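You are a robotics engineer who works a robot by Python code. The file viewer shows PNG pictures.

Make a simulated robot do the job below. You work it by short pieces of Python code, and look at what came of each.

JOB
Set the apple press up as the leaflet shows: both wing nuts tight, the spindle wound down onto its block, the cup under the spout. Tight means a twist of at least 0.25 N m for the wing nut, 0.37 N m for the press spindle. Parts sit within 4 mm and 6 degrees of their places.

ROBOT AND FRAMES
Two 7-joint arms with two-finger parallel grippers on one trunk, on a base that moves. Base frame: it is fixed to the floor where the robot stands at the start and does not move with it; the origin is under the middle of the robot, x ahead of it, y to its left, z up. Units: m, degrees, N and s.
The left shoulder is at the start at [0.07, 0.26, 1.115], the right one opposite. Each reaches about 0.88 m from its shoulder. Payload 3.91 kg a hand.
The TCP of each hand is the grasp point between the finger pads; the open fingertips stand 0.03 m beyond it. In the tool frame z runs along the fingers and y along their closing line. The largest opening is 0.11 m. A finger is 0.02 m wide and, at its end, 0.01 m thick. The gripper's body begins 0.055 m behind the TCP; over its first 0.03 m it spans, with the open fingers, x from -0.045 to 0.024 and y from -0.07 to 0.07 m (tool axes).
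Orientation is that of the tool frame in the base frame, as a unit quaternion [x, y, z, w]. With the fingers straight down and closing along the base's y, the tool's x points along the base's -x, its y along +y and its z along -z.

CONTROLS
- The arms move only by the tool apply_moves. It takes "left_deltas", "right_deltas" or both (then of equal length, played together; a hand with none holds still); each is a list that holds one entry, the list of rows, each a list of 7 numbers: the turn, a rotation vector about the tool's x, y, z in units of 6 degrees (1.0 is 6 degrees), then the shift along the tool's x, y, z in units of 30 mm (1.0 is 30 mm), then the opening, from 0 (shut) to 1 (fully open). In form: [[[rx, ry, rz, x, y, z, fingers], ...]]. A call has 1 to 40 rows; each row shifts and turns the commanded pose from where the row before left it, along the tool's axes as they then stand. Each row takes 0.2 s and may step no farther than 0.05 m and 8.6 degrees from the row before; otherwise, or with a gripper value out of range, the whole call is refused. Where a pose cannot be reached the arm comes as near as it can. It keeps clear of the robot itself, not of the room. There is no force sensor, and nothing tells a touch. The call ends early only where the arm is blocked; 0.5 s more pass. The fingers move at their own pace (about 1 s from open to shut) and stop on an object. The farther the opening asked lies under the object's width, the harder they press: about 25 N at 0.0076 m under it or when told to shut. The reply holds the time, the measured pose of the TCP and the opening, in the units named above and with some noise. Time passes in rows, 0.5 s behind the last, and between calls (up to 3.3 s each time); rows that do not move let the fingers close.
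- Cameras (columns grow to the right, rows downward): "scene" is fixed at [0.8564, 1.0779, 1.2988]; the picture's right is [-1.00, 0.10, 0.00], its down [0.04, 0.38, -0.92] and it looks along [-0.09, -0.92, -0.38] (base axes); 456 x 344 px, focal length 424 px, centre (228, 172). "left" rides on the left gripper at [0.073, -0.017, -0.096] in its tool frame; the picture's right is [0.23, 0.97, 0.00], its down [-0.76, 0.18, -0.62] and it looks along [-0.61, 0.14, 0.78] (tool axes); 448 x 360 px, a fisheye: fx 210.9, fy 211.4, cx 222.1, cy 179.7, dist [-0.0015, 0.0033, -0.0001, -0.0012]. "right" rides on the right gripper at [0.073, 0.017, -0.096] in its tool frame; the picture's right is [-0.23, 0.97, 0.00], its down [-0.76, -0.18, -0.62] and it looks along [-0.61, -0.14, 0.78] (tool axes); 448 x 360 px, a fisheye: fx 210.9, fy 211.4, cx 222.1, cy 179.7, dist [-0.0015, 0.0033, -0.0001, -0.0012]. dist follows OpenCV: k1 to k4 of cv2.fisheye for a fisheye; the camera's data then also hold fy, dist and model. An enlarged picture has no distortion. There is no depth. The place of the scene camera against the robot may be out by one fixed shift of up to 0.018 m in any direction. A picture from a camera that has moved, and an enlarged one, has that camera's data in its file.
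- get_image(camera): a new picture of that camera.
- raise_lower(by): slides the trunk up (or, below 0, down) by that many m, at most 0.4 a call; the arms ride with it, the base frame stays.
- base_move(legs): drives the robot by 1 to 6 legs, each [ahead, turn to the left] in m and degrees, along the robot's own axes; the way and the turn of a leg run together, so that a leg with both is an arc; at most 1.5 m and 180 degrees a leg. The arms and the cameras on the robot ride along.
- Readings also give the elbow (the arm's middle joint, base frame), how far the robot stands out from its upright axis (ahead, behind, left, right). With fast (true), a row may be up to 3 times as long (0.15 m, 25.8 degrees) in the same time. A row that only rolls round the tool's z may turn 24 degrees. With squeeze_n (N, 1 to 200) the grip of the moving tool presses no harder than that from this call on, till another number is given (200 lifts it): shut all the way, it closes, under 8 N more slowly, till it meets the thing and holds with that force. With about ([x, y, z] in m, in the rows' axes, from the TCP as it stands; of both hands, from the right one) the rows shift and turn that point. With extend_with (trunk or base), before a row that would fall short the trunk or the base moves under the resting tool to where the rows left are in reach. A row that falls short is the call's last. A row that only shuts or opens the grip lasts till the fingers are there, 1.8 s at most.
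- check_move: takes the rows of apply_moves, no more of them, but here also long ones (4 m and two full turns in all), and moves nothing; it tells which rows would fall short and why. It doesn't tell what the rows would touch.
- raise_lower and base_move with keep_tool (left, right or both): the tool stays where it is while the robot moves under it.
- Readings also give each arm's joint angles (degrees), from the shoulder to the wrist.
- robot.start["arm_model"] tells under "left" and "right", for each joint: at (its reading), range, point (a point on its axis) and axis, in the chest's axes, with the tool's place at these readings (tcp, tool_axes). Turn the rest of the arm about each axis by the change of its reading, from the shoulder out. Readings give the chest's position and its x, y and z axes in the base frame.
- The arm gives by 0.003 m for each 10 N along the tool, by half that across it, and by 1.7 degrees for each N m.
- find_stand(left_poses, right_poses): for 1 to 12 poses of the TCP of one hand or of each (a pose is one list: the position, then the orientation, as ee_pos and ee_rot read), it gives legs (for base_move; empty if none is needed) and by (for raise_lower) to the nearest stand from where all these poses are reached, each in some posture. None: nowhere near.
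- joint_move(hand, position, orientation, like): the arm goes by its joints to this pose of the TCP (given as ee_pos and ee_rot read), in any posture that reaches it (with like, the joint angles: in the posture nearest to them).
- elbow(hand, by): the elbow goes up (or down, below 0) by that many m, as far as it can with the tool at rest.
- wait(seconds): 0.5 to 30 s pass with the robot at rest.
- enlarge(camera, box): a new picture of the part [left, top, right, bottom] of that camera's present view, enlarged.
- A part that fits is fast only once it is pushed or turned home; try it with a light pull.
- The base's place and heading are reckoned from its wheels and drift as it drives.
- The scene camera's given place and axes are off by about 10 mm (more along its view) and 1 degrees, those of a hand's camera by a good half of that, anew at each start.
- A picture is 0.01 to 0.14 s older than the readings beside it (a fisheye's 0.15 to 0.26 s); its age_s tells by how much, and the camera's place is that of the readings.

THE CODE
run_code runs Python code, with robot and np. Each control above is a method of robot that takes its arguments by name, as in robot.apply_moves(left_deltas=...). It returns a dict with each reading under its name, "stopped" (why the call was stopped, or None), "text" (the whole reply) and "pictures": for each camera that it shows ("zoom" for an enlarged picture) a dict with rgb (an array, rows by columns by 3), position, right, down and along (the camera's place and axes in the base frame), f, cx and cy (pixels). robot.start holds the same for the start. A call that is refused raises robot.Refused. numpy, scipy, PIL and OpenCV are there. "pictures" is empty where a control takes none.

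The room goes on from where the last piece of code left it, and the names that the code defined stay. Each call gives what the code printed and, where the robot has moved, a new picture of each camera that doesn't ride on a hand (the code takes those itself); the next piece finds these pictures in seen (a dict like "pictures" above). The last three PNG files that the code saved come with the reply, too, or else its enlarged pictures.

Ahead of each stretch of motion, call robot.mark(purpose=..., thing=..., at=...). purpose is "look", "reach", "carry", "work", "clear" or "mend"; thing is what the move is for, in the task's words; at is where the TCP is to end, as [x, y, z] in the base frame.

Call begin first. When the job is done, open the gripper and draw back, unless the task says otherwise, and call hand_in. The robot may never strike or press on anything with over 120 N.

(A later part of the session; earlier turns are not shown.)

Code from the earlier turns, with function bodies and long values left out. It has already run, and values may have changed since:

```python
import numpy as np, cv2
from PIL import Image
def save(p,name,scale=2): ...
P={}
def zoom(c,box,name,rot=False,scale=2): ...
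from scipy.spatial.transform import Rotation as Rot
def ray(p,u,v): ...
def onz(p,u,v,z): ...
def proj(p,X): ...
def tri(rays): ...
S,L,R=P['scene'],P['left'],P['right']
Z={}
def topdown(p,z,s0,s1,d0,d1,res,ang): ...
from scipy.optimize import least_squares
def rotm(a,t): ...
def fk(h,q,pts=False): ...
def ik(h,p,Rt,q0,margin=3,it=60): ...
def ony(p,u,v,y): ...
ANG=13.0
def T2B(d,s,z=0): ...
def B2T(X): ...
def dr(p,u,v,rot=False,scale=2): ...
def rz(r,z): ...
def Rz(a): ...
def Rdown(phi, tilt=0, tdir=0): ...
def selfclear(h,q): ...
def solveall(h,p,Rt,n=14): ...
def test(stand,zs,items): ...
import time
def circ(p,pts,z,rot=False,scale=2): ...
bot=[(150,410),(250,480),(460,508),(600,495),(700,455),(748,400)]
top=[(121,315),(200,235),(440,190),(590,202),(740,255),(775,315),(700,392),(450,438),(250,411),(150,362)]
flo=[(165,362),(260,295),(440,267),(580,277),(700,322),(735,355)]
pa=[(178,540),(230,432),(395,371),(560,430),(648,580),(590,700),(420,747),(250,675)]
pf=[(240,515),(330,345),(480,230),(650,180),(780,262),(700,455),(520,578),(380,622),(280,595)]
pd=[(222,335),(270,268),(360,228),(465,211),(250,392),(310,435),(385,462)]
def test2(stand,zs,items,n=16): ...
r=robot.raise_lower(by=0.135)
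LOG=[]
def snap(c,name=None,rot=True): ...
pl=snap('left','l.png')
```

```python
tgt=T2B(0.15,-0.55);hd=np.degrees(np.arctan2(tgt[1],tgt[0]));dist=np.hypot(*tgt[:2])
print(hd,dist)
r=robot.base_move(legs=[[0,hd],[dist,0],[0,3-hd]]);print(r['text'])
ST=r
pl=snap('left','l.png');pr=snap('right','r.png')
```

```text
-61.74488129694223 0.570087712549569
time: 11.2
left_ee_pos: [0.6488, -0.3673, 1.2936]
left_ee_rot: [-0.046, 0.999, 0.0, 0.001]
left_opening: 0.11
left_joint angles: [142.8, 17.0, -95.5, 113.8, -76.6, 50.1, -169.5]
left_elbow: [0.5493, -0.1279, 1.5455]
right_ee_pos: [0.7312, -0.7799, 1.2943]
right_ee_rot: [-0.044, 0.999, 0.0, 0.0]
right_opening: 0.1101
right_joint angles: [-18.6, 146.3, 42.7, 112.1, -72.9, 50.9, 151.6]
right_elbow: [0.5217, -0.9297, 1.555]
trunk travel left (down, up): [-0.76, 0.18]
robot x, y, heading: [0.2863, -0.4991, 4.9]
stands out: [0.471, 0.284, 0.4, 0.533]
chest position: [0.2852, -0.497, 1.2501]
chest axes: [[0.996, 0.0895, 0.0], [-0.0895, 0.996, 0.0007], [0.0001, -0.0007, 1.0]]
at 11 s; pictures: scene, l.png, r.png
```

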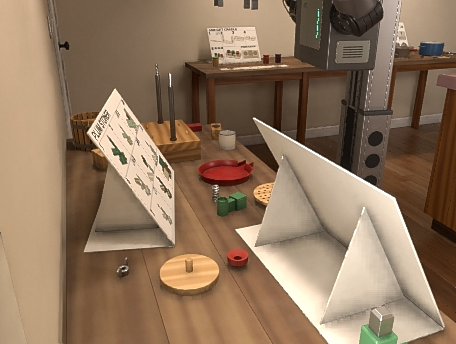

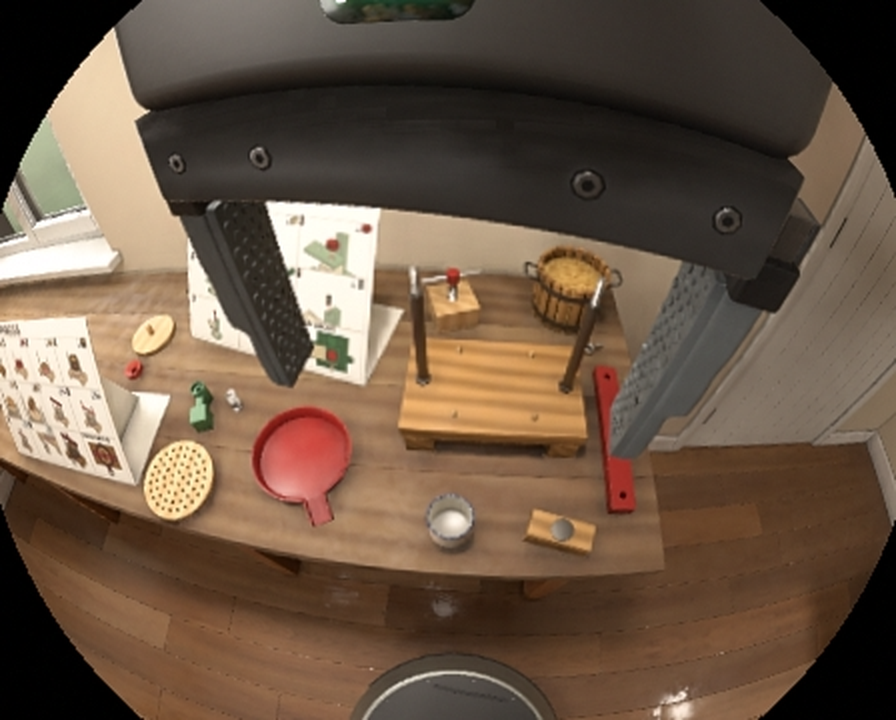

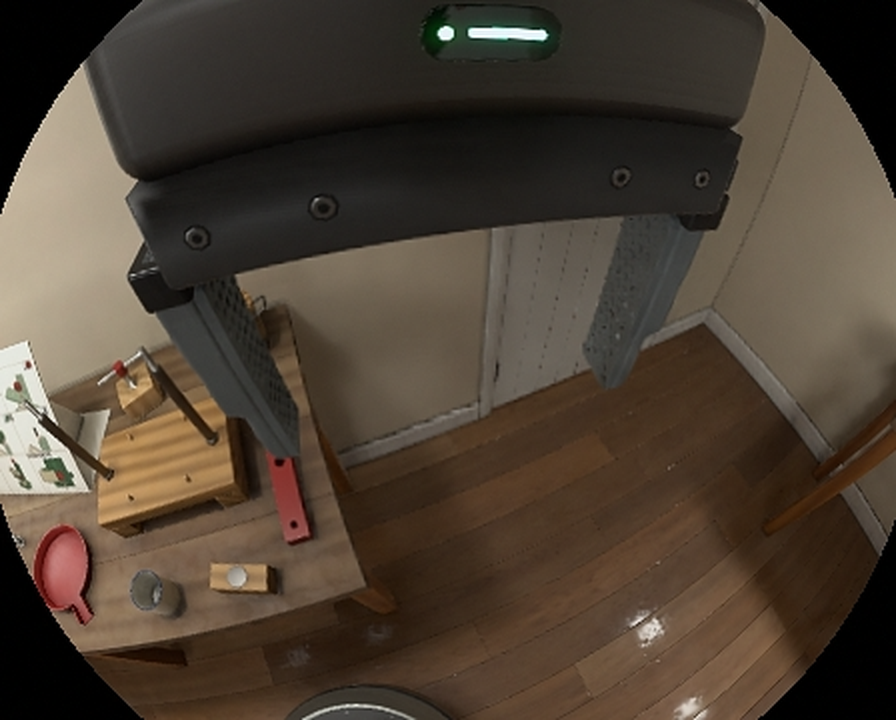

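```python
def zm(c,cx,cy,half,name,key=None):
    # cx,cy in the displayed (rotated, 2x) full picture for hand cameras; 2x picture for scene
    if c=='scene': u,v=cx/2,cy/2;hx=half/2;hy=hx*344/456
    else: u,v=448-cx/2,360-cy/2;hx=hy=half/2
    W,H=(456,344) if c=='scene' else (448,360)
    box=[max(0,u-hx),max(0,v-hy),min(W,u+hx),min(H,v+hy)]
    p=dict(zoom(c,[float(round(b)) for b in box],name,c!='scene'));p['cam']=c;p['stand']=STAND
    if key: Z[key]=p
    return p
STAND=1
for k,c in dict(a='left',f='right',h='scene',i='left',j='right',m='scene',p='right',q='right',d='scene',e='scene').items(): Z[k]['cam']=c;Z[k]['stand']=0
zm('left',505,360,112,'z1.png','L1base');zm('right',150,450,125,'z2.png','R1base');zm('left',303,465,70,'z3.png','L1tray')
for i in range(3): print(robot.get_image(camera='left')['pictures']['left']['position'])
```

```text
[ 0.5784 -0.3912  1.3907]
[ 0.5784 -0.3912  1.3907]
[ 0.5784 -0.3912  1.3907]
at 11 s; pictures: z1.png, z2.png, z3.png
```

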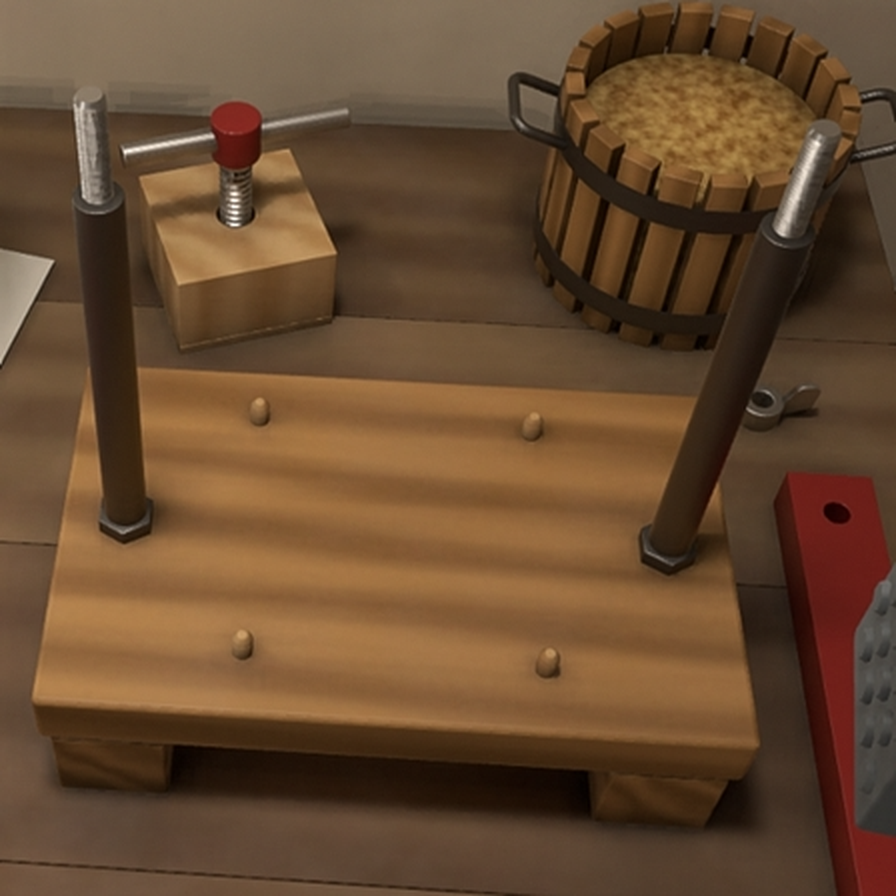

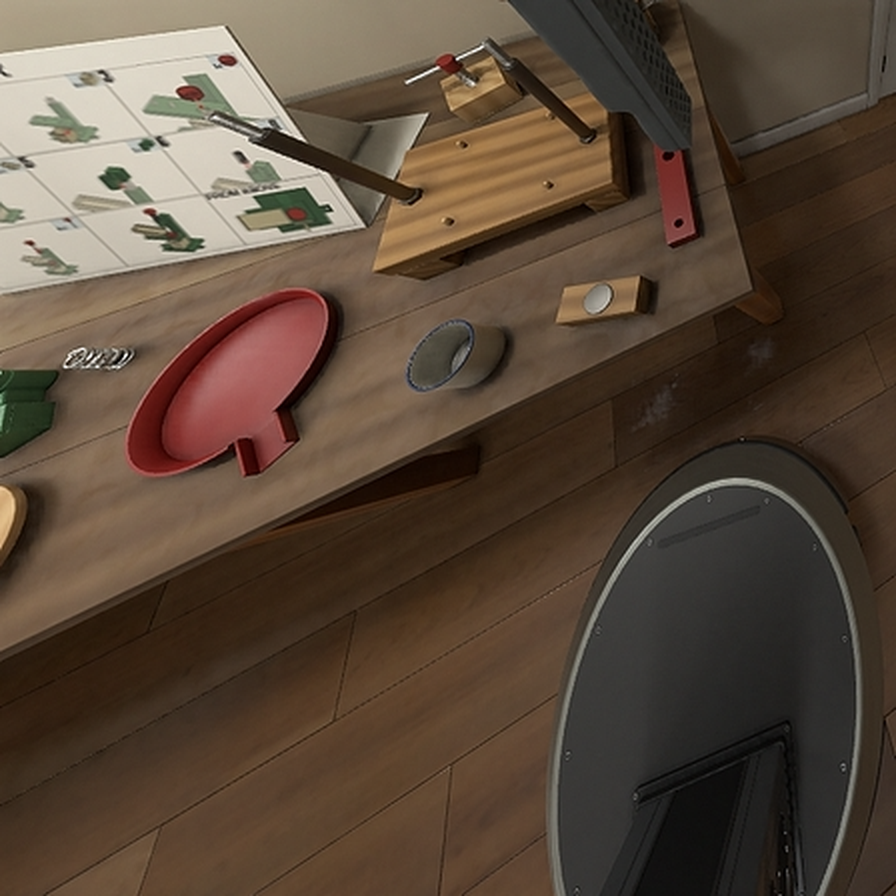

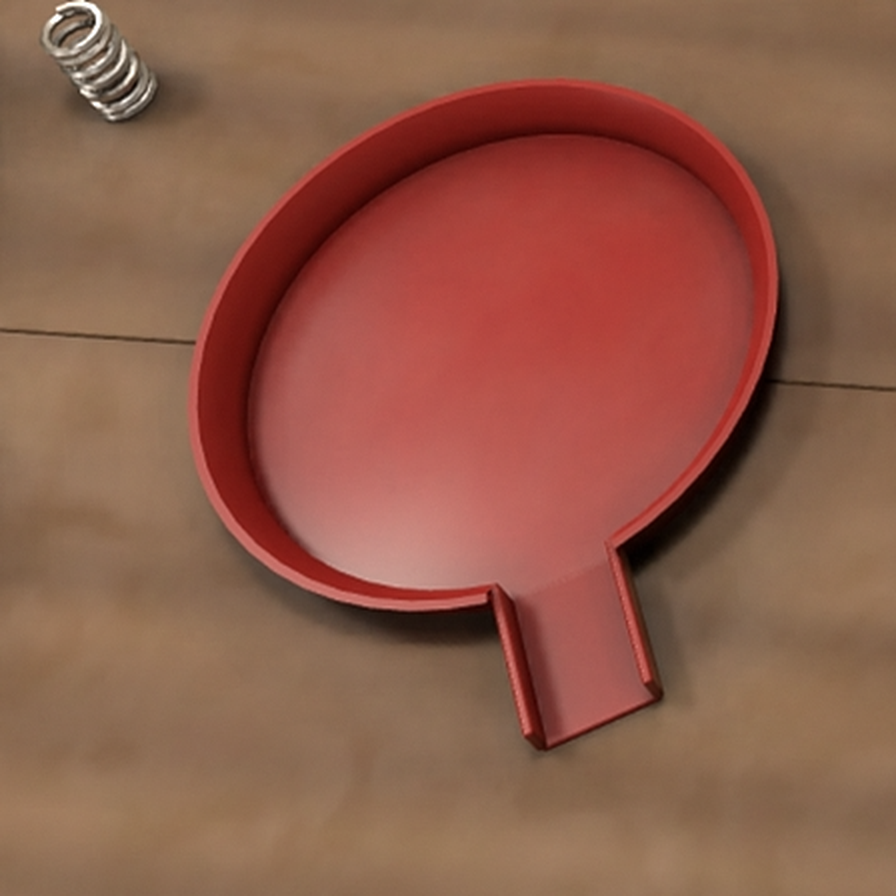

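```python
zm('left',573,300,60,'z1.png','L1bask');zm('left',450,297,42,'z2.png','L1spin');zm('left',530,500,115,'z3.png','L1front')
```

```text
at 11 s; pictures: z1.png, z2.png, z3.png
```

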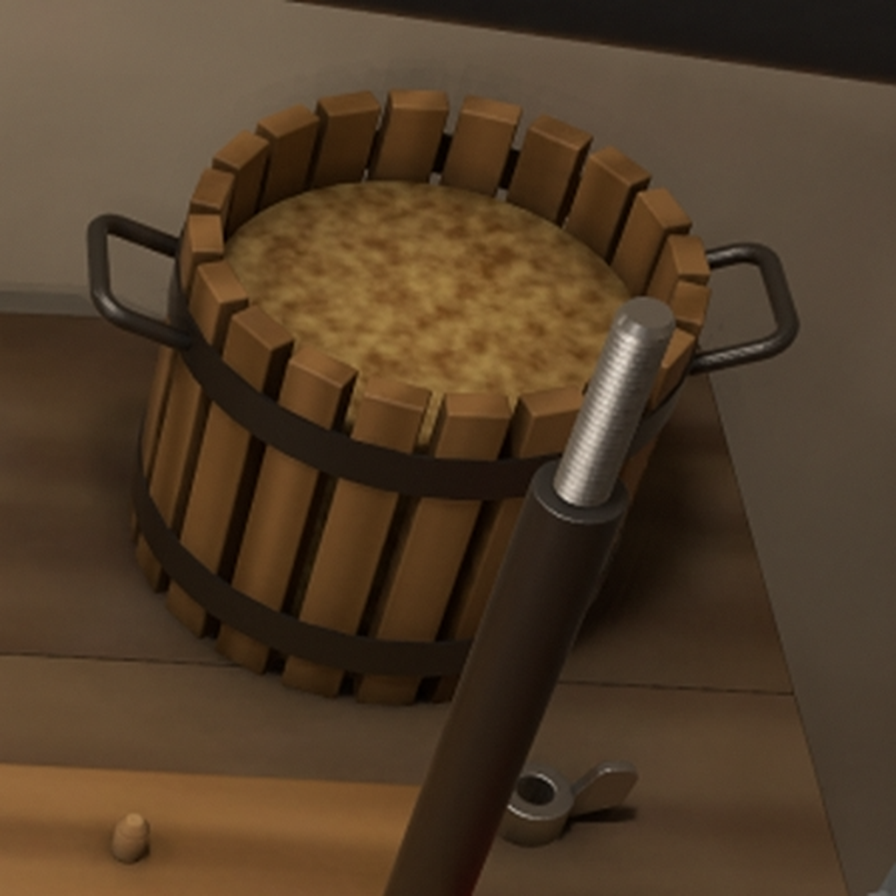

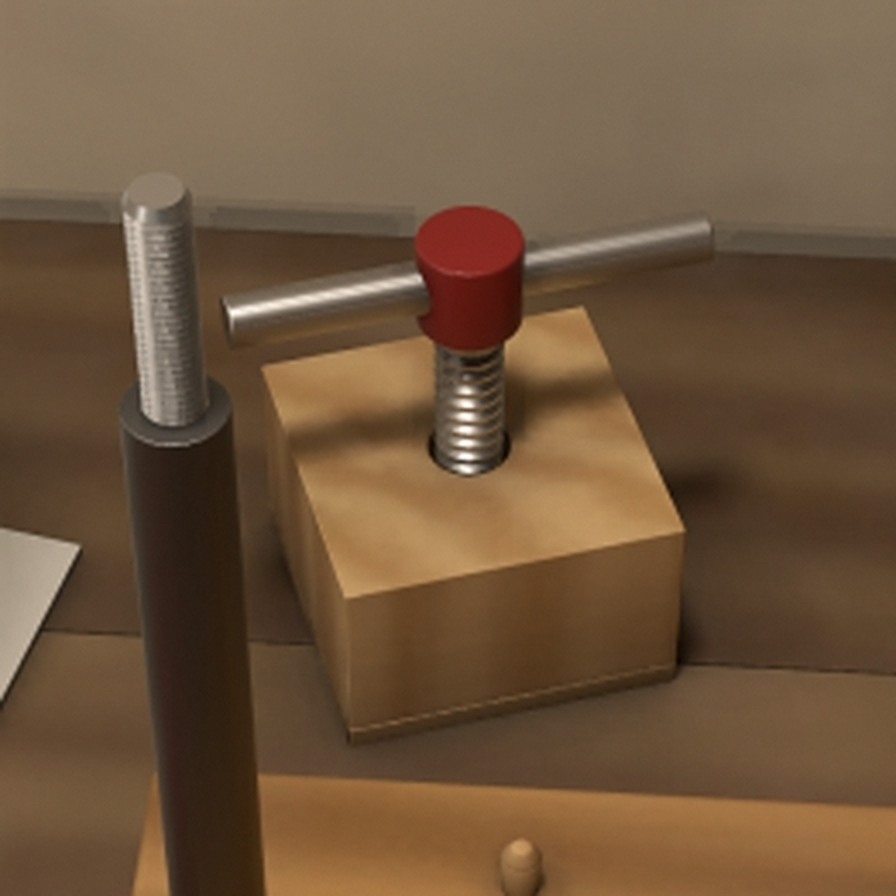

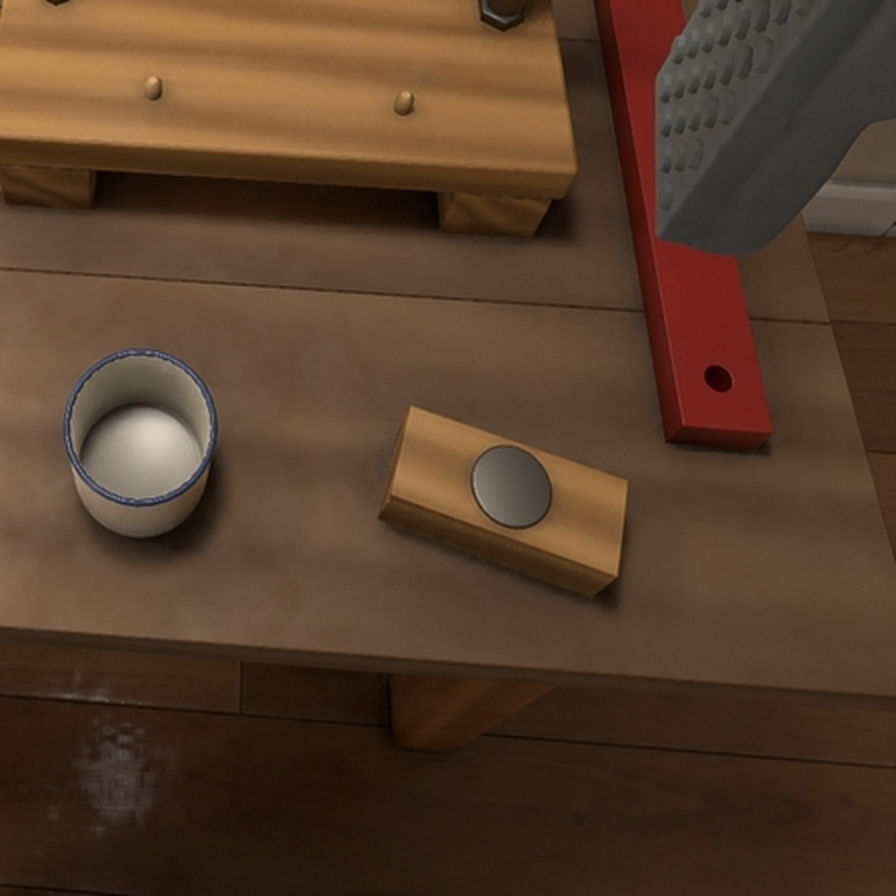

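```python
zm('right',165,440,72,'z1.png','R1base');zm('left',285,360,36,'z2.png','Lf1');zm('left',632,430,40,'z3.png','Lf2')
```

```text
at 11 s; pictures: z1.png, z2.png, z3.png
```

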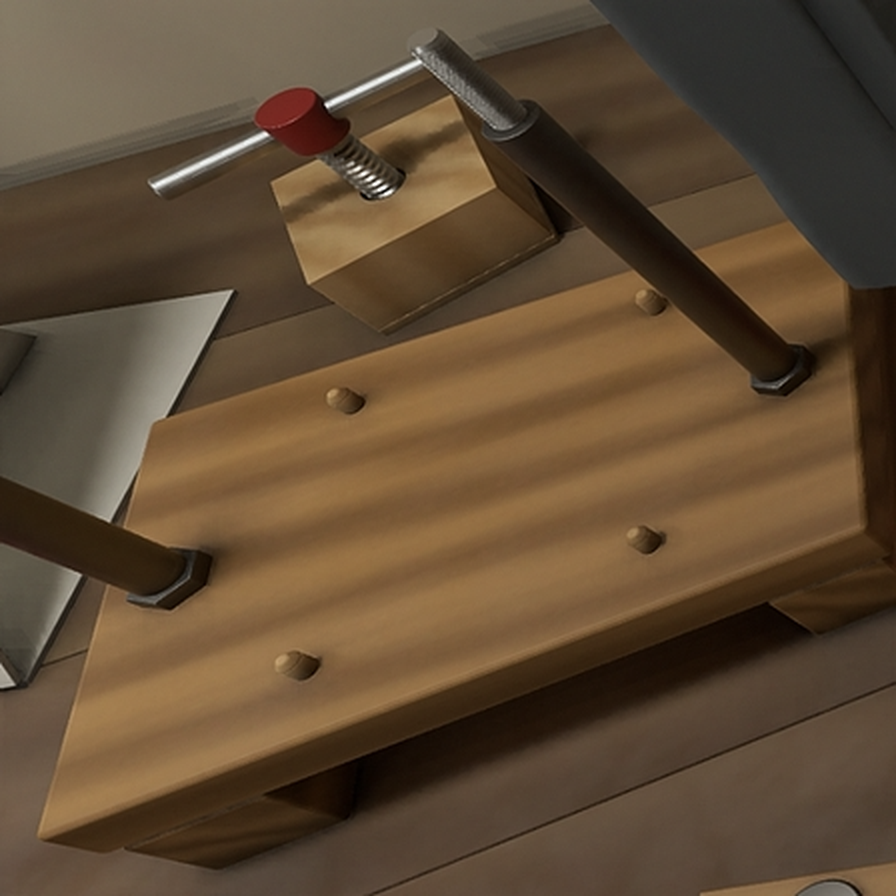

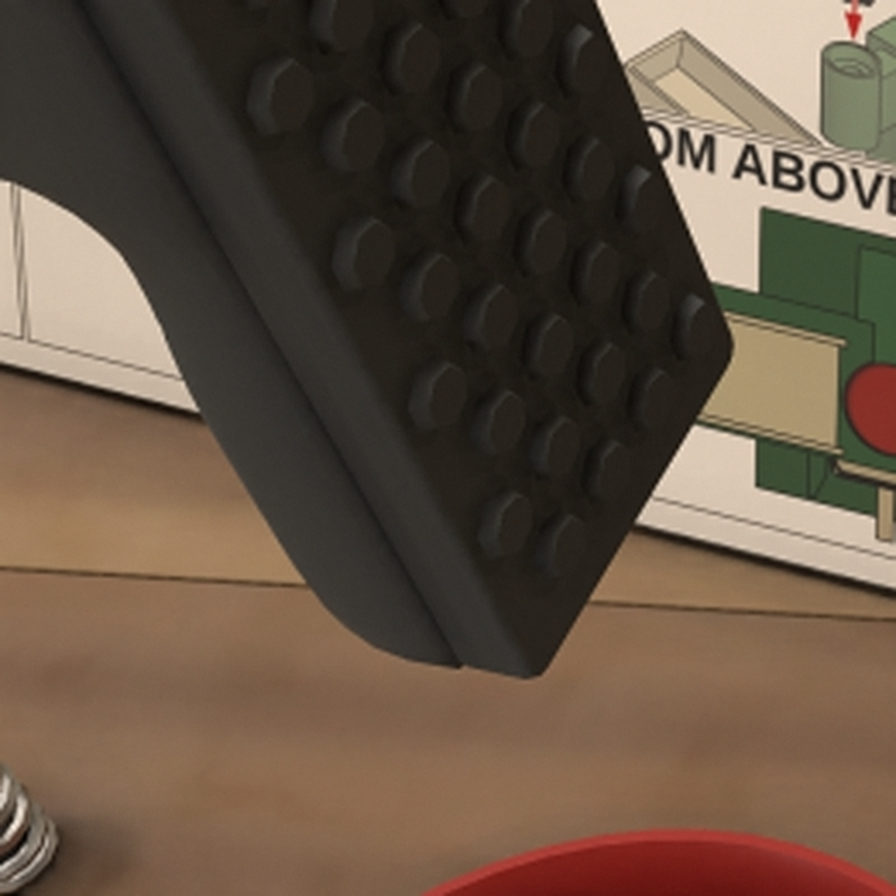

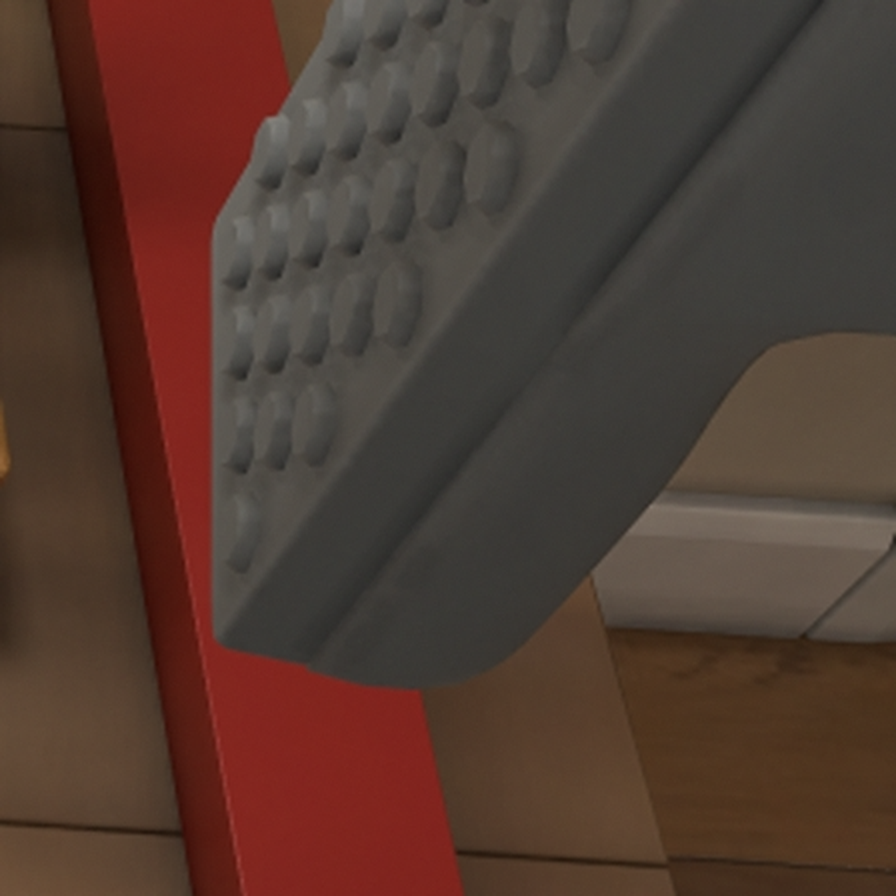

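```python
zm('right',280,430,38,'z1.png','Rf1');zm('right',605,362,36,'z2.png','Rf2');zm('right',250,535,70,'z3.png','R1front')
```

```text
at 11 s; pictures: z1.png, z2.png, z3.png
```

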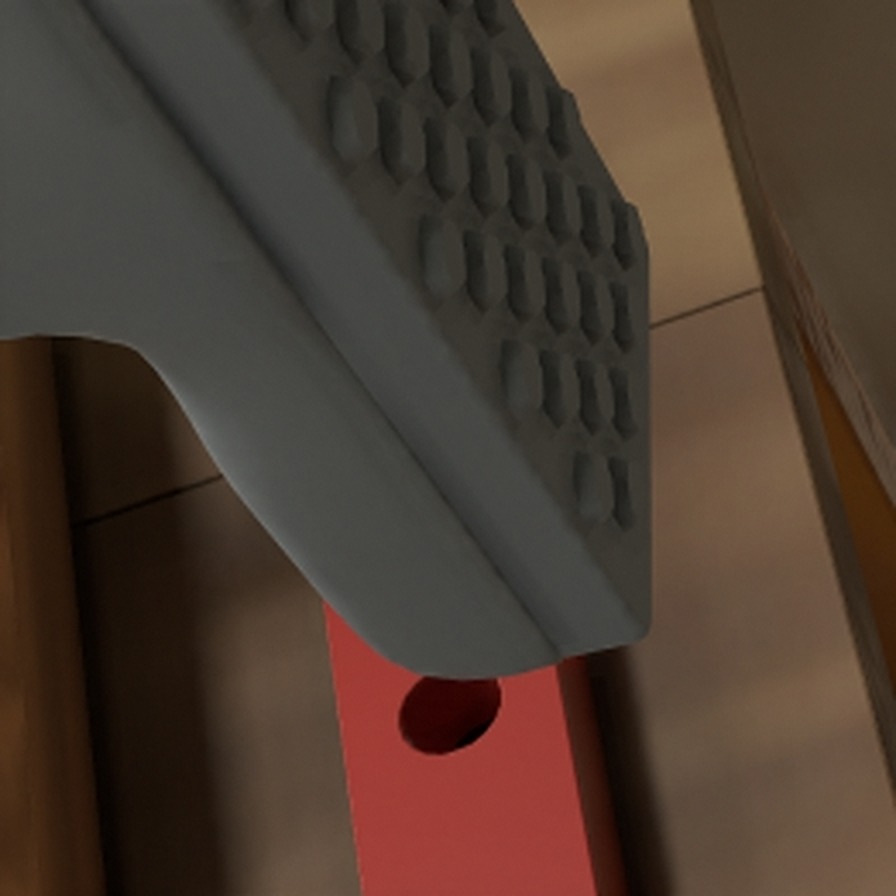

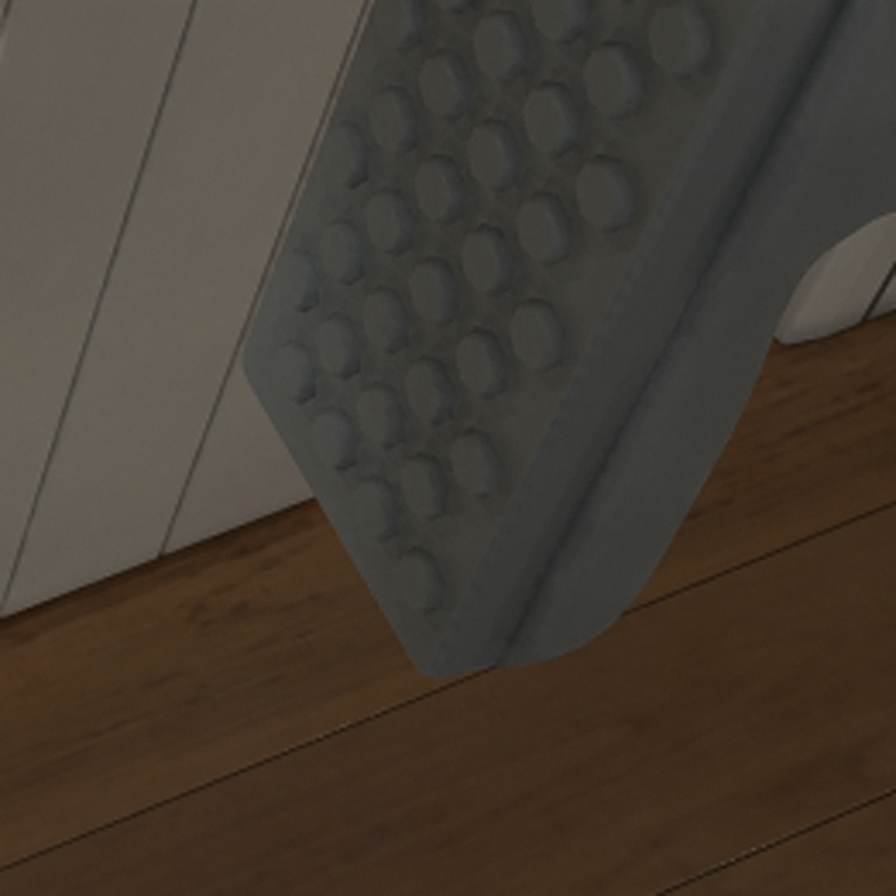

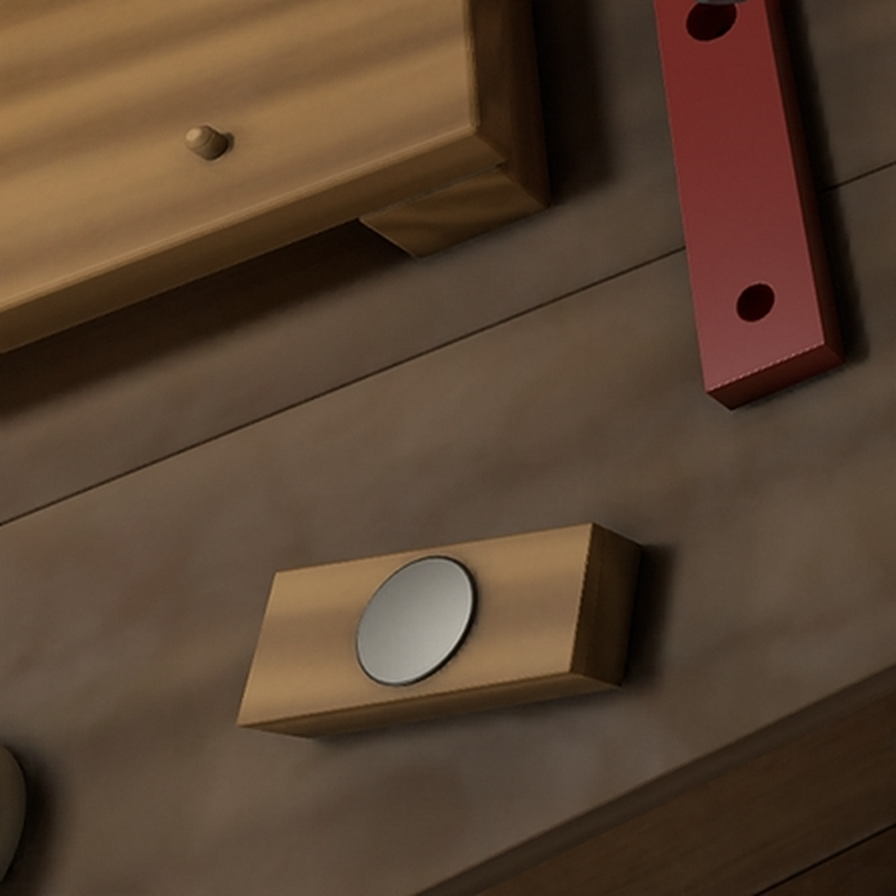

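```python
def camR(p): 
    M=np.c_[p['right'],p['down'],p['along']];U,_,Vt=np.linalg.svd(M);return U@Vt
def pose_of(r,h): return np.array(r[h+'_ee_pos']),Rot.from_quat(r[h+'_ee_rot']).as_matrix()
# nominal mounts from readings
MOUNT={}
for h in ('left','right'):
    ts=[];Rs=[]
    for rd,p in ((robot.start,P[h]),(ST,pl if h=='left' else pr)):
        t,Rt=pose_of(rd,h);ts.append(Rt.T@(p['position']-t));Rs.append(Rt.T@camR(p))
    print(h,ts,Rot.from_matrix(Rs[0].T@Rs[1]).as_rotvec(degrees=True))
    MOUNT[h]=(np.mean(ts,0),Rot.from_matrix(Rs).mean().as_matrix())
print(repr(ST['left_ee_rot']),repr(ST['left_ee_pos']))
PAR={};SIG={};PRI={}
def par(n,v,s): PAR[n]=v;PRI[n]=v;SIG[n]=s
for c,st,sr in (('left',.005,.01),('right',.005,.01),('scene',.012,.02)):
    for i in range(3): par(f'{c}_t{i}',0,st);par(f'{c}_r{i}',0,sr)
def addstand(k):
    for n,s in (('x',.03),('y',.03),('a',.05)): par(f'st{k}_{n}',PAR.get(f'st{k-1}_{n}',0),s)
addstand(1)
c0=T2B(0.835,-0.552)
for n,v in dict(zt=.8,px=c0[0],py=c0[1],pa=np.radians(15),hb=.07,hx=.0815,hy=.132,pin=.057,hp=.013,pb=.107,ht=.218,hs=.178,fx=.08,fyo=.128,fyi=.088).items(): par(n,v,.05)
def xf(x,y,a,v,z0=0): return np.array([x+np.cos(a)*v[0]-np.sin(a)*v[1],y+np.sin(a)*v[0]+np.cos(a)*v[1],z0+v[2]])
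PT={}
def press(fn): return lambda q: xf(q['px'],q['py'],q['pa'],fn(q),q['zt']+q['hb'])
for nm,sx,sy in (('FL',-1,1),('FR',-1,-1),('BL',1,1),('BR',1,-1)):
    PT[nm]=press(lambda q,sx=sx,sy=sy:(sx*q['hx'],sy*q['hy'],0))
    PT['pin'+nm]=press(lambda q,sx=sx,sy=sy:(sx*q['pin'],sy*q['pin'],q['hp']))
for nm,sy in (('L',1),('R',-1)):
    PT['top'+nm]=press(lambda q,sy=sy:(0,sy*q['pb'],q['ht']))
    PT['sh'+nm]=press(lambda q,sy=sy:(0,sy*q['pb'],q['hs']))
    PT['fo'+nm]=press(lambda q,sy=sy:(-q['fx'],sy*q['fyo'],-q['hb']))
    PT['fi'+nm]=press(lambda q,sy=sy:(-q['fx'],sy*q['fyi'],-q['hb']))
def obj(n,d,s,a,**dims):
    c=T2B(d,s);par(n+'x',c[0],.05);par(n+'y',c[1],.05);par(n+'a',np.radians(a+ANG),.5)
    for k,v in dims.items(): par(n+k,v,.03)
    return lambda fn:(lambda q: xf(q[n+'x'],q[n+'y'],q[n+'a'],fn(q),q['zt']))
bm=obj('bm',.803,-.751,1,l=.128,w=.017,h=.02)
PT['h1']=bm(lambda q:(q['pb'],0,q['bmh']));PT['h2']=bm(lambda q:(0,0,q['bmh']));PT['h3']=bm(lambda q:(-q['pb'],0,q['bmh']))
bk=obj('bk',.635,-.65,-15,l=.018,w=.04,h=.035,h2=.037)
ho=obj('ho',1.04,-.47,15,l=.037,h=.05,hc=.105)
for nm,sx,sy in (('FL',-1,1),('FR',-1,-1),('BL',1,1),('BR',1,-1)):
    PT['bm'+nm]=bm(lambda q,sx=sx,sy=sy:(sx*q['bml'],sy*q['bmw'],q['bmh']))
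    PT['bk'+nm]=bk(lambda q,sx=sx,sy=sy:(sx*q['bkl'],sy*q['bkw'],q['bkh']))
    PT['ho'+nm]=ho(lambda q,sx=sx,sy=sy:(sx*q['hol'],sy*q['hol'],q['hoh']))
    PT['hob'+nm]=ho(lambda q,sx=sx,sy=sy:(sx*q['hol'],sy*q['hol'],0))
PT['disc']=bk(lambda q:(0,0,q['bkh2']));PT['cap']=ho(lambda q:(0,0,q['hohc']))
OBS=[]
def ob(key,sig=1.5,**pts):
    for n,uv in pts.items(): OBS.append((key,n,uv,sig))
ob('h',topR=(264,49),topL=(339,105),shR=(269,116),shL=(344,180),FL=(516,488),FR=(406,371),foL=(518,596),pinFL=(436,435),pinFR=(392,385),pinBL=(244,455),pinBR=(210,402),h3=(487,400),disc=(606,407))
ob('j',FL=(153,512),FR=(822,289),pinFL=(329,371),foL=(207,650),fiL=(316,610),fiR=(713,470),foR=(807,441),bkBL=(785,568),bkFL=(813,641))
ob('p',FL=(228,559),FR=(639,403),BR=(514,262),BL=(139,384),pinFL=(334,464),pinFR=(511,399),pinBL=(265,351),pinBR=(430,298),foL=(257,628),fiL=(326,601),fiR=(571,503),foR=(629,481),bkBL=(614,585),bkBR=(763,560),bkFR=(784,607),bkFL=(626,635),bmBL=(573,297),bmBR=(617,282),bmFR=(824,504),bmFL=(776,527),h1=(610,303),h2=(689,391),h3=(780,491))
ob('i',sig=3,topR=(612,293),shR=(486,420))
ob('L1base',FL=(33,703),FR=(759,746),pinFL=(241,636),pinFR=(548,654),pinBL=(259,402),pinBR=(533,417),topL=(88,95),topR=(824,131),shL=(99,201),shR=(788,232),foL=(62,785),fiL=(166,791),fiR=(597,819),foR=(706,826),h1=(837,513),hoBL=(139,178),hoBR=(291,149),hoFR=(336,253),hoFL=(178,284),hobFL=(181,350),hobFR=(332,321),cap=(236,118))
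ob('R1base',FL=(39,836),FR=(864,527),BL=(154,422),pinFL=(284,660),pinFR=(636,534),pinBL=(335,395),pinBR=(643,297),topR=(424,42),shR=(512,120),foL=(217,869),fiL=(350,818),fiR=(815,634),hoBL=(271,183),hoBR=(455,96),hoFR=(497,185),hoFL=(309,285),hobFL=(385,335),hobFR=(560,236),cap=(287,107))
ob('L1front',bkBL=(411,407),bkBR=(628,480),bkFR=(617,576),bkFL=(391,496),disc=(512,486),h3=(718,378),bmFL=(682,427),bmFR=(772,433),FR=(577,172),pinFL=(152,81),pinFR=(404,96),fiR=(444,231),foR=(533,236),fiL=(93,208))
ob('R1front',bkBL=(275,574),bkBR=(594,523),bkFR=(570,673),bkFL=(238,724),disc=(415,620),h3=(756,302),h2=(711,20),bmFL=(706,391),bmFR=(826,345),FR=(474,127),pinFR=(196,135),fiR=(418,258),foR=(549,205))
par('fw',.01,.0007);par('fo',.055,.0007);par('fz',.03,.0005)
FOBS=[('Lf1',1,1,(541,679)),('Lf1',-1,1,(737,345)),('Lf2',1,-1,(214,645)),('Lf2',-1,-1,(213,222)),('Rf1',1,1,(650,640)),('Rf1',-1,1,(650,235)),('Rf2',1,-1,(426,677)),('Rf2',-1,-1,(240,368))]
def shotid(p): return (p['cam'],)+tuple(np.round(p['position'],4))
SHOT={}
def shotname(p):
    if p['cam']=='scene': return None
    k=shotid(p)
    if k not in SHOT:
        SHOT[k]='sh%d'%len(SHOT)
        for i in range(3): par(f'{SHOT[k]}_t{i}',0,.0005);par(f'{SHOT[k]}_r{i}',0,.001)
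    return SHOT[k]
def rv(v):
    t=np.linalg.norm(v)
    return np.eye(3) if t<1e-12 else rotm(v,t)
def v3(q,n): return np.array([q[n+'0'],q[n+'1'],q[n+'2']])
def campose(p,q,world=True,shot=True):
    if '_R' not in p: p['_R']=camR(p)
    c=p['cam'];Rc=p['_R'];t=np.array(p['position'])
    s=SHOT.get(shotid(p)) if (shot and c!='scene') else None
    if s: t=t+v3(q,s+'_t');Rc=rv(v3(q,s+'_r'))@Rc
    t=t+Rc@v3(q,c+'_t');Rc=Rc@rv(v3(q,c+'_r'))
    k=p['stand']
    if world and c!='scene' and k>0:
        A=rotm([0,0,1],q[f'st{k}_a']);t=A@t+np.array([q[f'st{k}_x'],q[f'st{k}_y'],0]);Rc=A@Rc
    return t,Rc
def todisp(p,Xc):
    H,W=p['rgb'].shape[:2];Xc=np.atleast_2d(Xc)
    u=p['cx']+p['f']*Xc[:,0]/Xc[:,2];v=p['cy']+p['f']*Xc[:,1]/Xc[:,2]
    if p['cam']!='scene':u=W-u;v=H-v
    return np.c_[2*u,2*v]
def toolcam(h,q):
    t,Rm=MOUNT[h];return t+Rm@v3(q,h+'_t'),Rm@rv(v3(q,h+'_r'))
EXTRA=[]
def resid(q,verbose=False):
    out=[];cp={};pc={}
    for key,n,uv,sig in OBS:
        p=Z[key]
        if key not in cp: cp[key]=campose(p,q)
        if n not in pc: pc[n]=PT[n](q)
        t,Rc=cp[key];e=todisp(p,(pc[n]-t)@Rc)[0]-uv;out+=list(e/sig)
        if verbose and np.abs(e).max()>2.5*sig: print(key,n,np.round(e,1))
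    for key,sx,sy,uv in FOBS:
        p=Z[key];t,Rc=toolcam(p['cam'],q)
        e=todisp(p,(np.array([sx*q['fw'],sy*q['fo'],q['fz']])-t)@Rc)[0]-uv;out+=list(e/6)
        if verbose and verbose>1: print(key,sx,sy,np.round(e,1))
    for f_ in EXTRA: out+=list(f_(q))
    return out
def BA(verbose=1,free=None):
    for key,*_ in OBS: shotname(Z[key])
    names=[n for n in PAR if free is None or free(n)];sg=np.array([SIG[n] for n in names]);pr_=np.array([PRI[n] for n in names])
    def f(x):
        q=dict(PAR);q.update(zip(names,x*sg+pr_));return np.r_[resid(q),x]
    s=least_squares(f,(np.array([PAR[n] for n in names])-pr_)/sg,loss='soft_l1',f_scale=2,max_nfev=15)
    PAR.update(zip(names,s.x*sg+pr_));C=np.linalg.inv(s.jac.T@s.jac)
    global SD;SD=dict(zip(names,np.sqrt(np.diag(C))*sg))
    r_=resid(PAR,verbose);print('rms',np.sqrt(np.mean(np.square(r_))))
def show(pref=None):
    print('; '.join(f'{n} {PAR[n]*1000:.1f}±{SD.get(n,0)*1000:.1f}' for n in PAR if not n.startswith('sh') and (pref is None or n.startswith(pref))))
t0=time.time();BA(2);show();print(time.time()-t0)
```

```text
left [array([ 0.0714, -0.0185, -0.0957]), array([ 0.0721, -0.0173, -0.0972])] [ 0.0389 -0.0511  0.0282]
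right [array([ 0.0725,  0.0176, -0.0946]), array([ 0.0729,  0.0182, -0.0966])] [-0.0485  0.111  -0.0528]
[-0.046, 0.999, 0.0, 0.001] [0.6488, -0.3673, 1.2936]
p bkFL [ 5.3 -0.2]
Lf1 1 1 [-2.  -5.2]
Lf1 -1 1 [ 0.8 -4.3]
Lf2 1 -1 [ 1.5 -9.2]
Lf2 -1 -1 [ 2.1 -6.7]
Rf1 1 1 [ 0.6 -7. ]
Rf1 -1 1 [-1.1  1.6]
Rf2 1 -1 [-3.4  4.9]
Rf2 -1 -1 [-2.  -3.4]
rms 0.8174552413778884
left_t0 -0.5±0.3; left_r0 3.7±2.0; left_t1 -7.8±0.5; left_r1 6.8±1.7; left_t2 4.5±1.6; left_r2 -10.8±1.4; right_t0 -0.2±0.3; right_r0 -6.6±1.5; right_t1 -6.6±0.4; right_r1 -5.6±1.6; right_t2 -3.1±1.7; right_r2 11.0±1.6; scene_t0 1.8±5.1; scene_r0 -1.6±2.3; scene_t1 -0.3±4.2; scene_r1 -8.5±3.1; scene_t2 -0.6±4.6; scene_r2 0.5±2.5; st1_x 7.7±1.7; st1_y -5.5±2.4; st1_a -13.0±2.2; zt 798.4±2.6; px 944.5±2.3; py -353.3±1.2; pa 253.2±2.6; hb 67.0±0.5; hx 83.8±0.4; hy 133.8±0.4; pin 57.5±0.2; hp 12.5±0.4; pb 108.0±0.3; ht 216.9±0.8; hs 176.8±0.7; fx 84.5±0.4; fyo 129.6±0.4; fyi 85.9±0.3; bmx 947.0±2.4; bmy -557.3±1.5; bma 239.1±3.3; bml 130.0±0.5; bmw 18.7±0.2; bmh 21.8±0.6; bkx 762.9±2.0; bky -500.7±1.2; bka -22.5±4.3; bkl 18.6±0.2; bkw 45.0±0.2; bkh 35.6±0.6; bkh2 38.9±0.8; hox 1124.7±3.0; hoy -226.7±1.6; hoa 594.2±5.5; hol 39.9±0.2; hoh 47.3±0.6; hohc 108.2±0.7; fw 9.6±0.2; fo 55.2±0.6; fz 29.9±0.5
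4.509110689163208
at 11 s; pictures: none, as the robot has not moved
```

```python
for k in 'kl': Z[k]['cam']='scene';Z[k]['stand']=0
def wray(p,u,v,world=True):
    if isinstance(p,str): p=Z[p]
    t,Rc=campose(p,PAR,world);H,W=p['rgb'].shape[:2];u=u/2;v=v/2
    if p['cam']!='scene':u=W-u;v=H-v
    d=Rc@np.array([(u-p['cx'])/p['f'],(v-p['cy'])/p['f'],1]);return t,d/np.linalg.norm(d)
def rplane(r,p0,n):
    o,d=r;return o+d*np.dot(np.array(p0)-o,n)/np.dot(d,n)
tl=np.array(robot.start['left_ee_pos']);tr=np.array(robot.start['right_ee_pos'])
for nm,uv,y in [('far tip +X',(283,570),-.055),('far tip -X',(353,572),-.055),('near tip in',(459,634),.055),('near tip o1',(473,639),.065),('near tip o2',(541,638),.065),('step1',(495,535),.07),('step2',(572,537),.07),('rail1',(463,312),.06),('rail2',(624,313),.06),('railtop',(467,238),.06),('carrier',(518,366),.07),('carrier2',(602,366),.07),('box',(278,280),0),('cam',(695,106),-.017),('camc',(787,70),0)]:
    print(nm,rplane(wray('k',*uv),tl+[0,y,0],[0,1,0])-tl)
for nm,uv,y in [('far tip +X',(190,580),-.055),('far tip -X',(260,582),-.055),('near tip o1',(320,633),.065),('near tip o2',(390,632),.065),('rail1',(290,303),.06),('rail2',(453,303),.06),('cam',(607,100),.017)]:
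    print('R',nm,rplane(wray('l',*uv),tr+[0,y,0],[0,1,0])-tr)
```

```text
far tip +X [ 0.0147 -0.055  -0.0316]
far tip -X [-0.0077 -0.055  -0.0326]
near tip in [ 0.0111  0.055  -0.0319]
near tip o1 [ 0.012   0.065  -0.0315]
near tip o2 [-0.0075  0.065  -0.0316]
step1 [ 0.0128  0.07   -0.0026]
step2 [-0.0091  0.07   -0.0035]
rail1 [0.026  0.06   0.0545]
rail2 [-0.0189  0.06    0.0538]
railtop [0.0279 0.06   0.0733]
carrier [0.0136 0.07   0.0415]
carrier2 [-0.0098  0.07    0.0412]
box [0.052  0.     0.0583]
cam [-0.0718 -0.017   0.1028]
camc [-0.0875  0.      0.1127]
R far tip +X [ 0.0131 -0.055  -0.0321]
R far tip -X [-0.0082 -0.055  -0.033 ]
R near tip o1 [ 0.0106  0.065  -0.0325]
R near tip o2 [-0.0089  0.065  -0.0325]
R rail1 [0.0247 0.06   0.0527]
R rail2 [-0.02    0.06    0.0523]
R cam [-0.0726  0.017   0.1017]
at 11 s; pictures: none, as the robot has not moved
```

```python
MOUNT['left']=(np.array([0.0727,-0.0174,-0.096]),MOUNT['left'][1]);MOUNT['right']=(np.array([0.0727,0.0174,-0.096]),MOUNT['right'][1])
def qray(p,uvs,q,world=True):
    t,Rc=campose(p,q,world);H,W=p['rgb'].shape[:2];a=np.array(uvs,float).reshape(-1,2)/2
    if p['cam']!='scene':a=np.array([W,H])-a
    return t,np.c_[(a[:,0]-p['cx'])/p['f'],(a[:,1]-p['cy'])/p['f'],np.ones(len(a))]@Rc.T
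def circ_res(p,uvs,q,c,r,n=np.array([0,0,1.]),world=True):
    # pixel distance (display) of the points to the projected circle
    t,Rc=campose(p,q,world)
    return circ_px(p,uvs,(c-t)@Rc,r,n@Rc)
def circ_px(p,uvs,c,r,n):
    H,W=p['rgb'].shape[:2]
    def g(a):
        a=a/2
        if p['cam']!='scene':a=np.array([W,H])-a
        d=np.c_[(a[:,0]-p['cx'])/p['f'],(a[:,1]-p['cy'])/p['f'],np.ones(len(a))]
        X=d*(np.dot(c,n)/(d@n))[:,None];return np.linalg.norm(X-c,axis=1)-r
    a=np.array(uvs,float);g0=g(a)
    return g0/np.hypot((g(a+[.01,0])-g0)/.01,(g(a+[0,.01])-g0)/.01)
def addcirc(key,uvs,cfn,rfn,sig=1.5):
    shotname(Z[key]);EXTRA.append(lambda q:circ_res(Z[key],uvs,q,cfn(q),rfn(q))/sig)
ty=obj('ty',.711,-.262,30,R=.0815,h=.022,ri=.0725,f=.003,ro=.0755,L=.115,w=.017,hs=.015)
lipL=[(191,400),(230,262),(330,152),(450,95),(550,78),(660,103),(745,178),(778,280),(758,385),(700,478),(640,535),(400,612),(300,588),(225,522)]
addcirc('L1tray',lipL,ty(lambda q:(0,0,q['tyh'])),lambda q:q['tyR'],2.5)
addcirc('L1tray',[(248,410),(287,280),(400,180),(560,134),(680,168)],ty(lambda q:(0,0,q['tyf'])),lambda q:q['tyri'],2.5)
addcirc('m',top,ty(lambda q:(0,0,q['tyh'])),lambda q:q['tyR'],2.5)
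addcirc('m',flo,ty(lambda q:(0,0,q['tyf'])),lambda q:q['tyri'],2.5)
addcirc('m',bot,ty(lambda q:(0,0,0)),lambda q:q['tyro'],2.5)
PT['spL']=ty(lambda q:(-q['tyL'],q['tyw'],q['tyhs']));PT['spR']=ty(lambda q:(-q['tyL'],-q['tyw'],q['tyhs']))
PT['spLb']=ty(lambda q:(-q['tyL'],q['tyw'],0));PT['spRb']=ty(lambda q:(-q['tyL'],-q['tyw'],0))
ob('L1tray',sig=3,spL=(524,739),spLb=(542,751),spRb=(663,697));ob('m',sig=3,spR=(692,190),spL=(787,219),spLb=(786,266))
dp=obj('dp',.63,-.065,0,R=.0705,h=.019)
addcirc('a',pa,dp(lambda q:(0,0,q['dph'])),lambda q:q['dpR'],3);addcirc('f',pf,dp(lambda q:(0,0,q['dph'])),lambda q:q['dpR'],3);addcirc('d',pd,dp(lambda q:(0,0,q['dph'])),lambda q:q['dpR'],3)
cu=obj('cu',.632,-.505,0,R=.03,h=.06)
addcirc('L1front',[(63,430),(140,349),(217,425),(138,506),(85,372),(197,372),(197,480),(83,484)],cu(lambda q:(0,0,q['cuh'])),lambda q:q['cuR'],2)
addcirc('j',[(427,672),(525,606),(620,675),(525,746),(455,627),(595,724)],cu(lambda q:(0,0,q['cuh'])),lambda q:q['cuR'],2)
addcirc('h',[(619,446),(670,430),(719,446),(670,462)],cu(lambda q:(0,0,q['cuh'])),lambda q:q['cuR'],2)
BA();show(('ty','dp','cu','zt','left','right'))
def W2P(X):
    v=np.array(X)-[PAR['px'],PAR['py'],0];return rotm([0,0,1],-PAR['pa'])@v
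def P2W(X): return rotm([0,0,1],PAR['pa'])@np.array(X)+[PAR['px'],PAR['py'],0]
for n in ('ty','dp','cu','bk','bm','ho'): print(n,W2P([PAR[n+'x'],PAR[n+'y'],0]),np.degrees(PAR[n+'a']-PAR['pa']))
```

```text
p bkFL [ 5.3 -0.4]
rms 0.7474041381310405
left_t0 -1.5±0.3; left_r0 2.8±2.0; left_t1 -6.8±0.5; left_r1 8.4±1.5; left_t2 5.1±1.6; left_r2 -11.1±1.3; right_t0 0.0±0.3; right_r0 -8.6±1.4; right_t1 -7.2±0.4; right_r1 -3.9±1.5; right_t2 -2.2±1.7; right_r2 12.0±1.4; zt 798.9±2.4; tyx 760.7±1.8; tyy -99.2±0.9; tya 759.5±4.4; tyR 81.9±0.3; tyh 20.6±0.4; tyri 73.1±0.5; tyf 2.2±0.7; tyro 76.4±0.6; tyL 115.6±0.6; tyw 16.3±0.4; tyhs 14.2±0.7; dpx 630.4±1.6; dpy 80.1±1.0; dpa 226.9±500.0; dpR 69.8±0.3; dph 20.3±0.6; cux 734.4±1.8; cuy -352.1±1.0; cua 226.9±500.0; cuR 31.1±0.2; cuh 56.1±0.7
ty [-0.1152  0.2914  0.    ] 28.973457582166
dp [-0.1963  0.4976  0.    ] -1.5424086291588002
cu [-0.2042  0.0532  0.    ] -1.5424086291588002
bk [-0.2123 -0.0972  0.    ] -15.773352498999525
bm [-0.0483 -0.1979  0.    ] -0.8054698809464458
ho [0.2063 0.0779 0.    ] 19.550418848042863
at 11 s; pictures: none, as the robot has not moved
```

```python
from scipy.interpolate import CubicSpline,PchipInterpolator
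def S2Pm():
    k=STAND;A=rotm([0,0,1],PAR[f'st{k}_a']-PAR['pa']);return A,W2P([PAR[f'st{k}_x'],PAR[f'st{k}_y'],0])
def S2P(p,Rm=None):
    A,b=S2Pm();return A@p+b if Rm is None else (A@p+b,A@Rm)
def P2S(p,Rm=None):
    A,b=S2Pm();x=A.T@(np.array(p,float)-b);return x if Rm is None else (x,A.T@Rm)
def cur(h): return S2P(*pose_of(ST,h))
GRIP={'left':1.0,'right':1.0}
def plan(h,wps,step=0.035,astep=7.5,start=None,ease=True,nmin=2,n=None):
    # wps: (pos,R,opening in m or None), press frame; one smooth path through them
    p0,R0=start if start is not None else cur(h)
    ps=[p0];Rs=[R0];gs=[GRIP[h]]
    for p,Rm,g in wps:
        ps.append(np.array(p,float));Rs.append(Rs[-1] if Rm is None else Rm);gs.append(gs[-1] if g is None else g/0.11)
    rvs=[Rot.from_matrix(Rs[i].T@Rs[i+1]).as_rotvec() for i in range(len(wps))]
    L=[max(np.linalg.norm(ps[i+1]-ps[i])/step,np.degrees(np.linalg.norm(rvs[i]))/astep,1e-3) for i in range(len(wps))]
    T=np.r_[0,np.cumsum(L)]
    sp=PchipInterpolator(T,np.array(ps)) if len(wps)>1 else (lambda t:ps[0]+(ps[1]-ps[0])*t/T[1])
    N=n or max(nmin,int(np.ceil(T[-1]))+(2 if ease else 0))
    w=np.ones(N)
    if ease and N>=4: w[0]=w[-1]=0.35;w[1]=w[-2]=0.75
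    ts=np.cumsum(w)/w.sum()*T[-1]
    out=[]
    for t in ts:
        i=min(np.searchsorted(T,t-1e-9)-1,len(wps)-1);i=max(i,0);a=(t-T[i])/L[i]
        out.append((np.array(sp(t)),Rs[i]@rv(rvs[i]*a),gs[i]+(gs[i+1]-gs[i])*a))
    rows=[];pp,RR=p0,R0
    for p,Rm,g in out:
        rows.append([float(x) for x in np.r_[Rot.from_matrix(RR.T@Rm).as_rotvec(degrees=True)/6,RR.T@(p-pp)/0.03,np.clip(g,0,1)]]);pp,RR=p,Rm
    return rows
def fmt(h):
    p,Rm=cur(h);zz=Rm[:,2];return f"{h}: P{np.round(p,4)} z{np.round(zz,3)} xaz {np.degrees(np.arctan2(Rm[1,0],Rm[0,0])):.1f} open {ST[h+'_opening']} q {ST[h+'_joint angles']} elbow {np.round(S2P(np.array(ST[h+'_elbow'])),3)}"
def go(left=None,right=None,**kw):
    global ST
    a={}
    if left is not None and right is not None:
        n=max(len(left),len(right));left=left+[[0]*6+[left[-1][6]]]*(n-len(left));right=right+[[0]*6+[right[-1][6]]]*(n-len(right))
    if left is not None:a['left_deltas']=[left]
    if right is not None:a['right_deltas']=[right]
    r=robot.apply_moves(**a,**kw);ST=r
    for h,rw in (('left',left),('right',right)):
        if rw is not None: GRIP[h]=rw[-1][6];print(fmt(h))
    print('t',r['time'],'stopped',r['stopped'],'chest z',r['chest position'][2])
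    if r['stopped']: print(r['text'])
    return r
def chk(left=None,right=None):
    a={}
    if left is not None:a['left_deltas']=[left]
    if right is not None:a['right_deltas']=[right]
    r=robot.check_move(**a);print(r['text']);return r
def mark(purpose,thing,p): robot.mark(purpose=purpose,thing=thing,at=[float(x) for x in np.round(P2S(p),3)])
def uv(a): return np.array([np.cos(np.radians(a)),np.sin(np.radians(a)),0])
UP=np.array([0,0,1.])
def objP(n): return W2P([PAR[n+'x'],PAR[n+'y'],PAR['zt']]),np.degrees(PAR[n+'a']-PAR['pa'])
def traygrip():
    c,a=objP('ty');az=180+a-27.5
    return c+uv(az)*0.0835+UP*0.0358,Rdown(az+90,21,az+180)
print(fmt('left'));print(fmt('right'));print('robot',S2P(np.array(ST['chest position'])))
gp,gR=traygrip();print(gp)
pre=gp-gR[:,2]*0.05
rows=plan('left',[(pre,gR,0.03)]);print(len(rows));r=chk(left=rows);print({k:v for k,v in r.items() if k!='text'})
```

```text
left: P[-0.2914  0.0459  1.2936] z[ 0.002 -0.    -1.   ] xaz 170.0 open 0.11 q [142.8, 17.0, -95.5, 113.8, -76.6, 50.1, -169.5] elbow [-0.324  0.303  1.546]
right: P[-0.3204 -0.3739  1.2943] z[ 0.  0. -1.] xaz 169.8 open 0.1101 q [-18.6, 146.3, 42.7, 112.1, -72.9, 50.9, 151.6] elbow [-0.562 -0.463  1.555]
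robot [-0.6763  0.0163  1.2501]
[-0.1987  0.2893  0.8347]
16
left hand would fall short: row 10 (row 10: joint 3, 4 at its end (1 is at the shoulder); short by 0.035 m and 8.0 degrees; another posture of the arm reaches the last pose; with extend_with the robot looks for a place from which the rows are in reach)
{'stopped': None, 'left hand would fall short': 'row 10 (row 10: joint 3, 4 at its end (1 is at the shoulder); short by 0.035 m and 8.0 degrees; another posture of the arm reaches the last pose; with extend_with the robot looks for a place from which the rows are in reach)', 'pictures': {}}
at 11 s; pictures: scene
```

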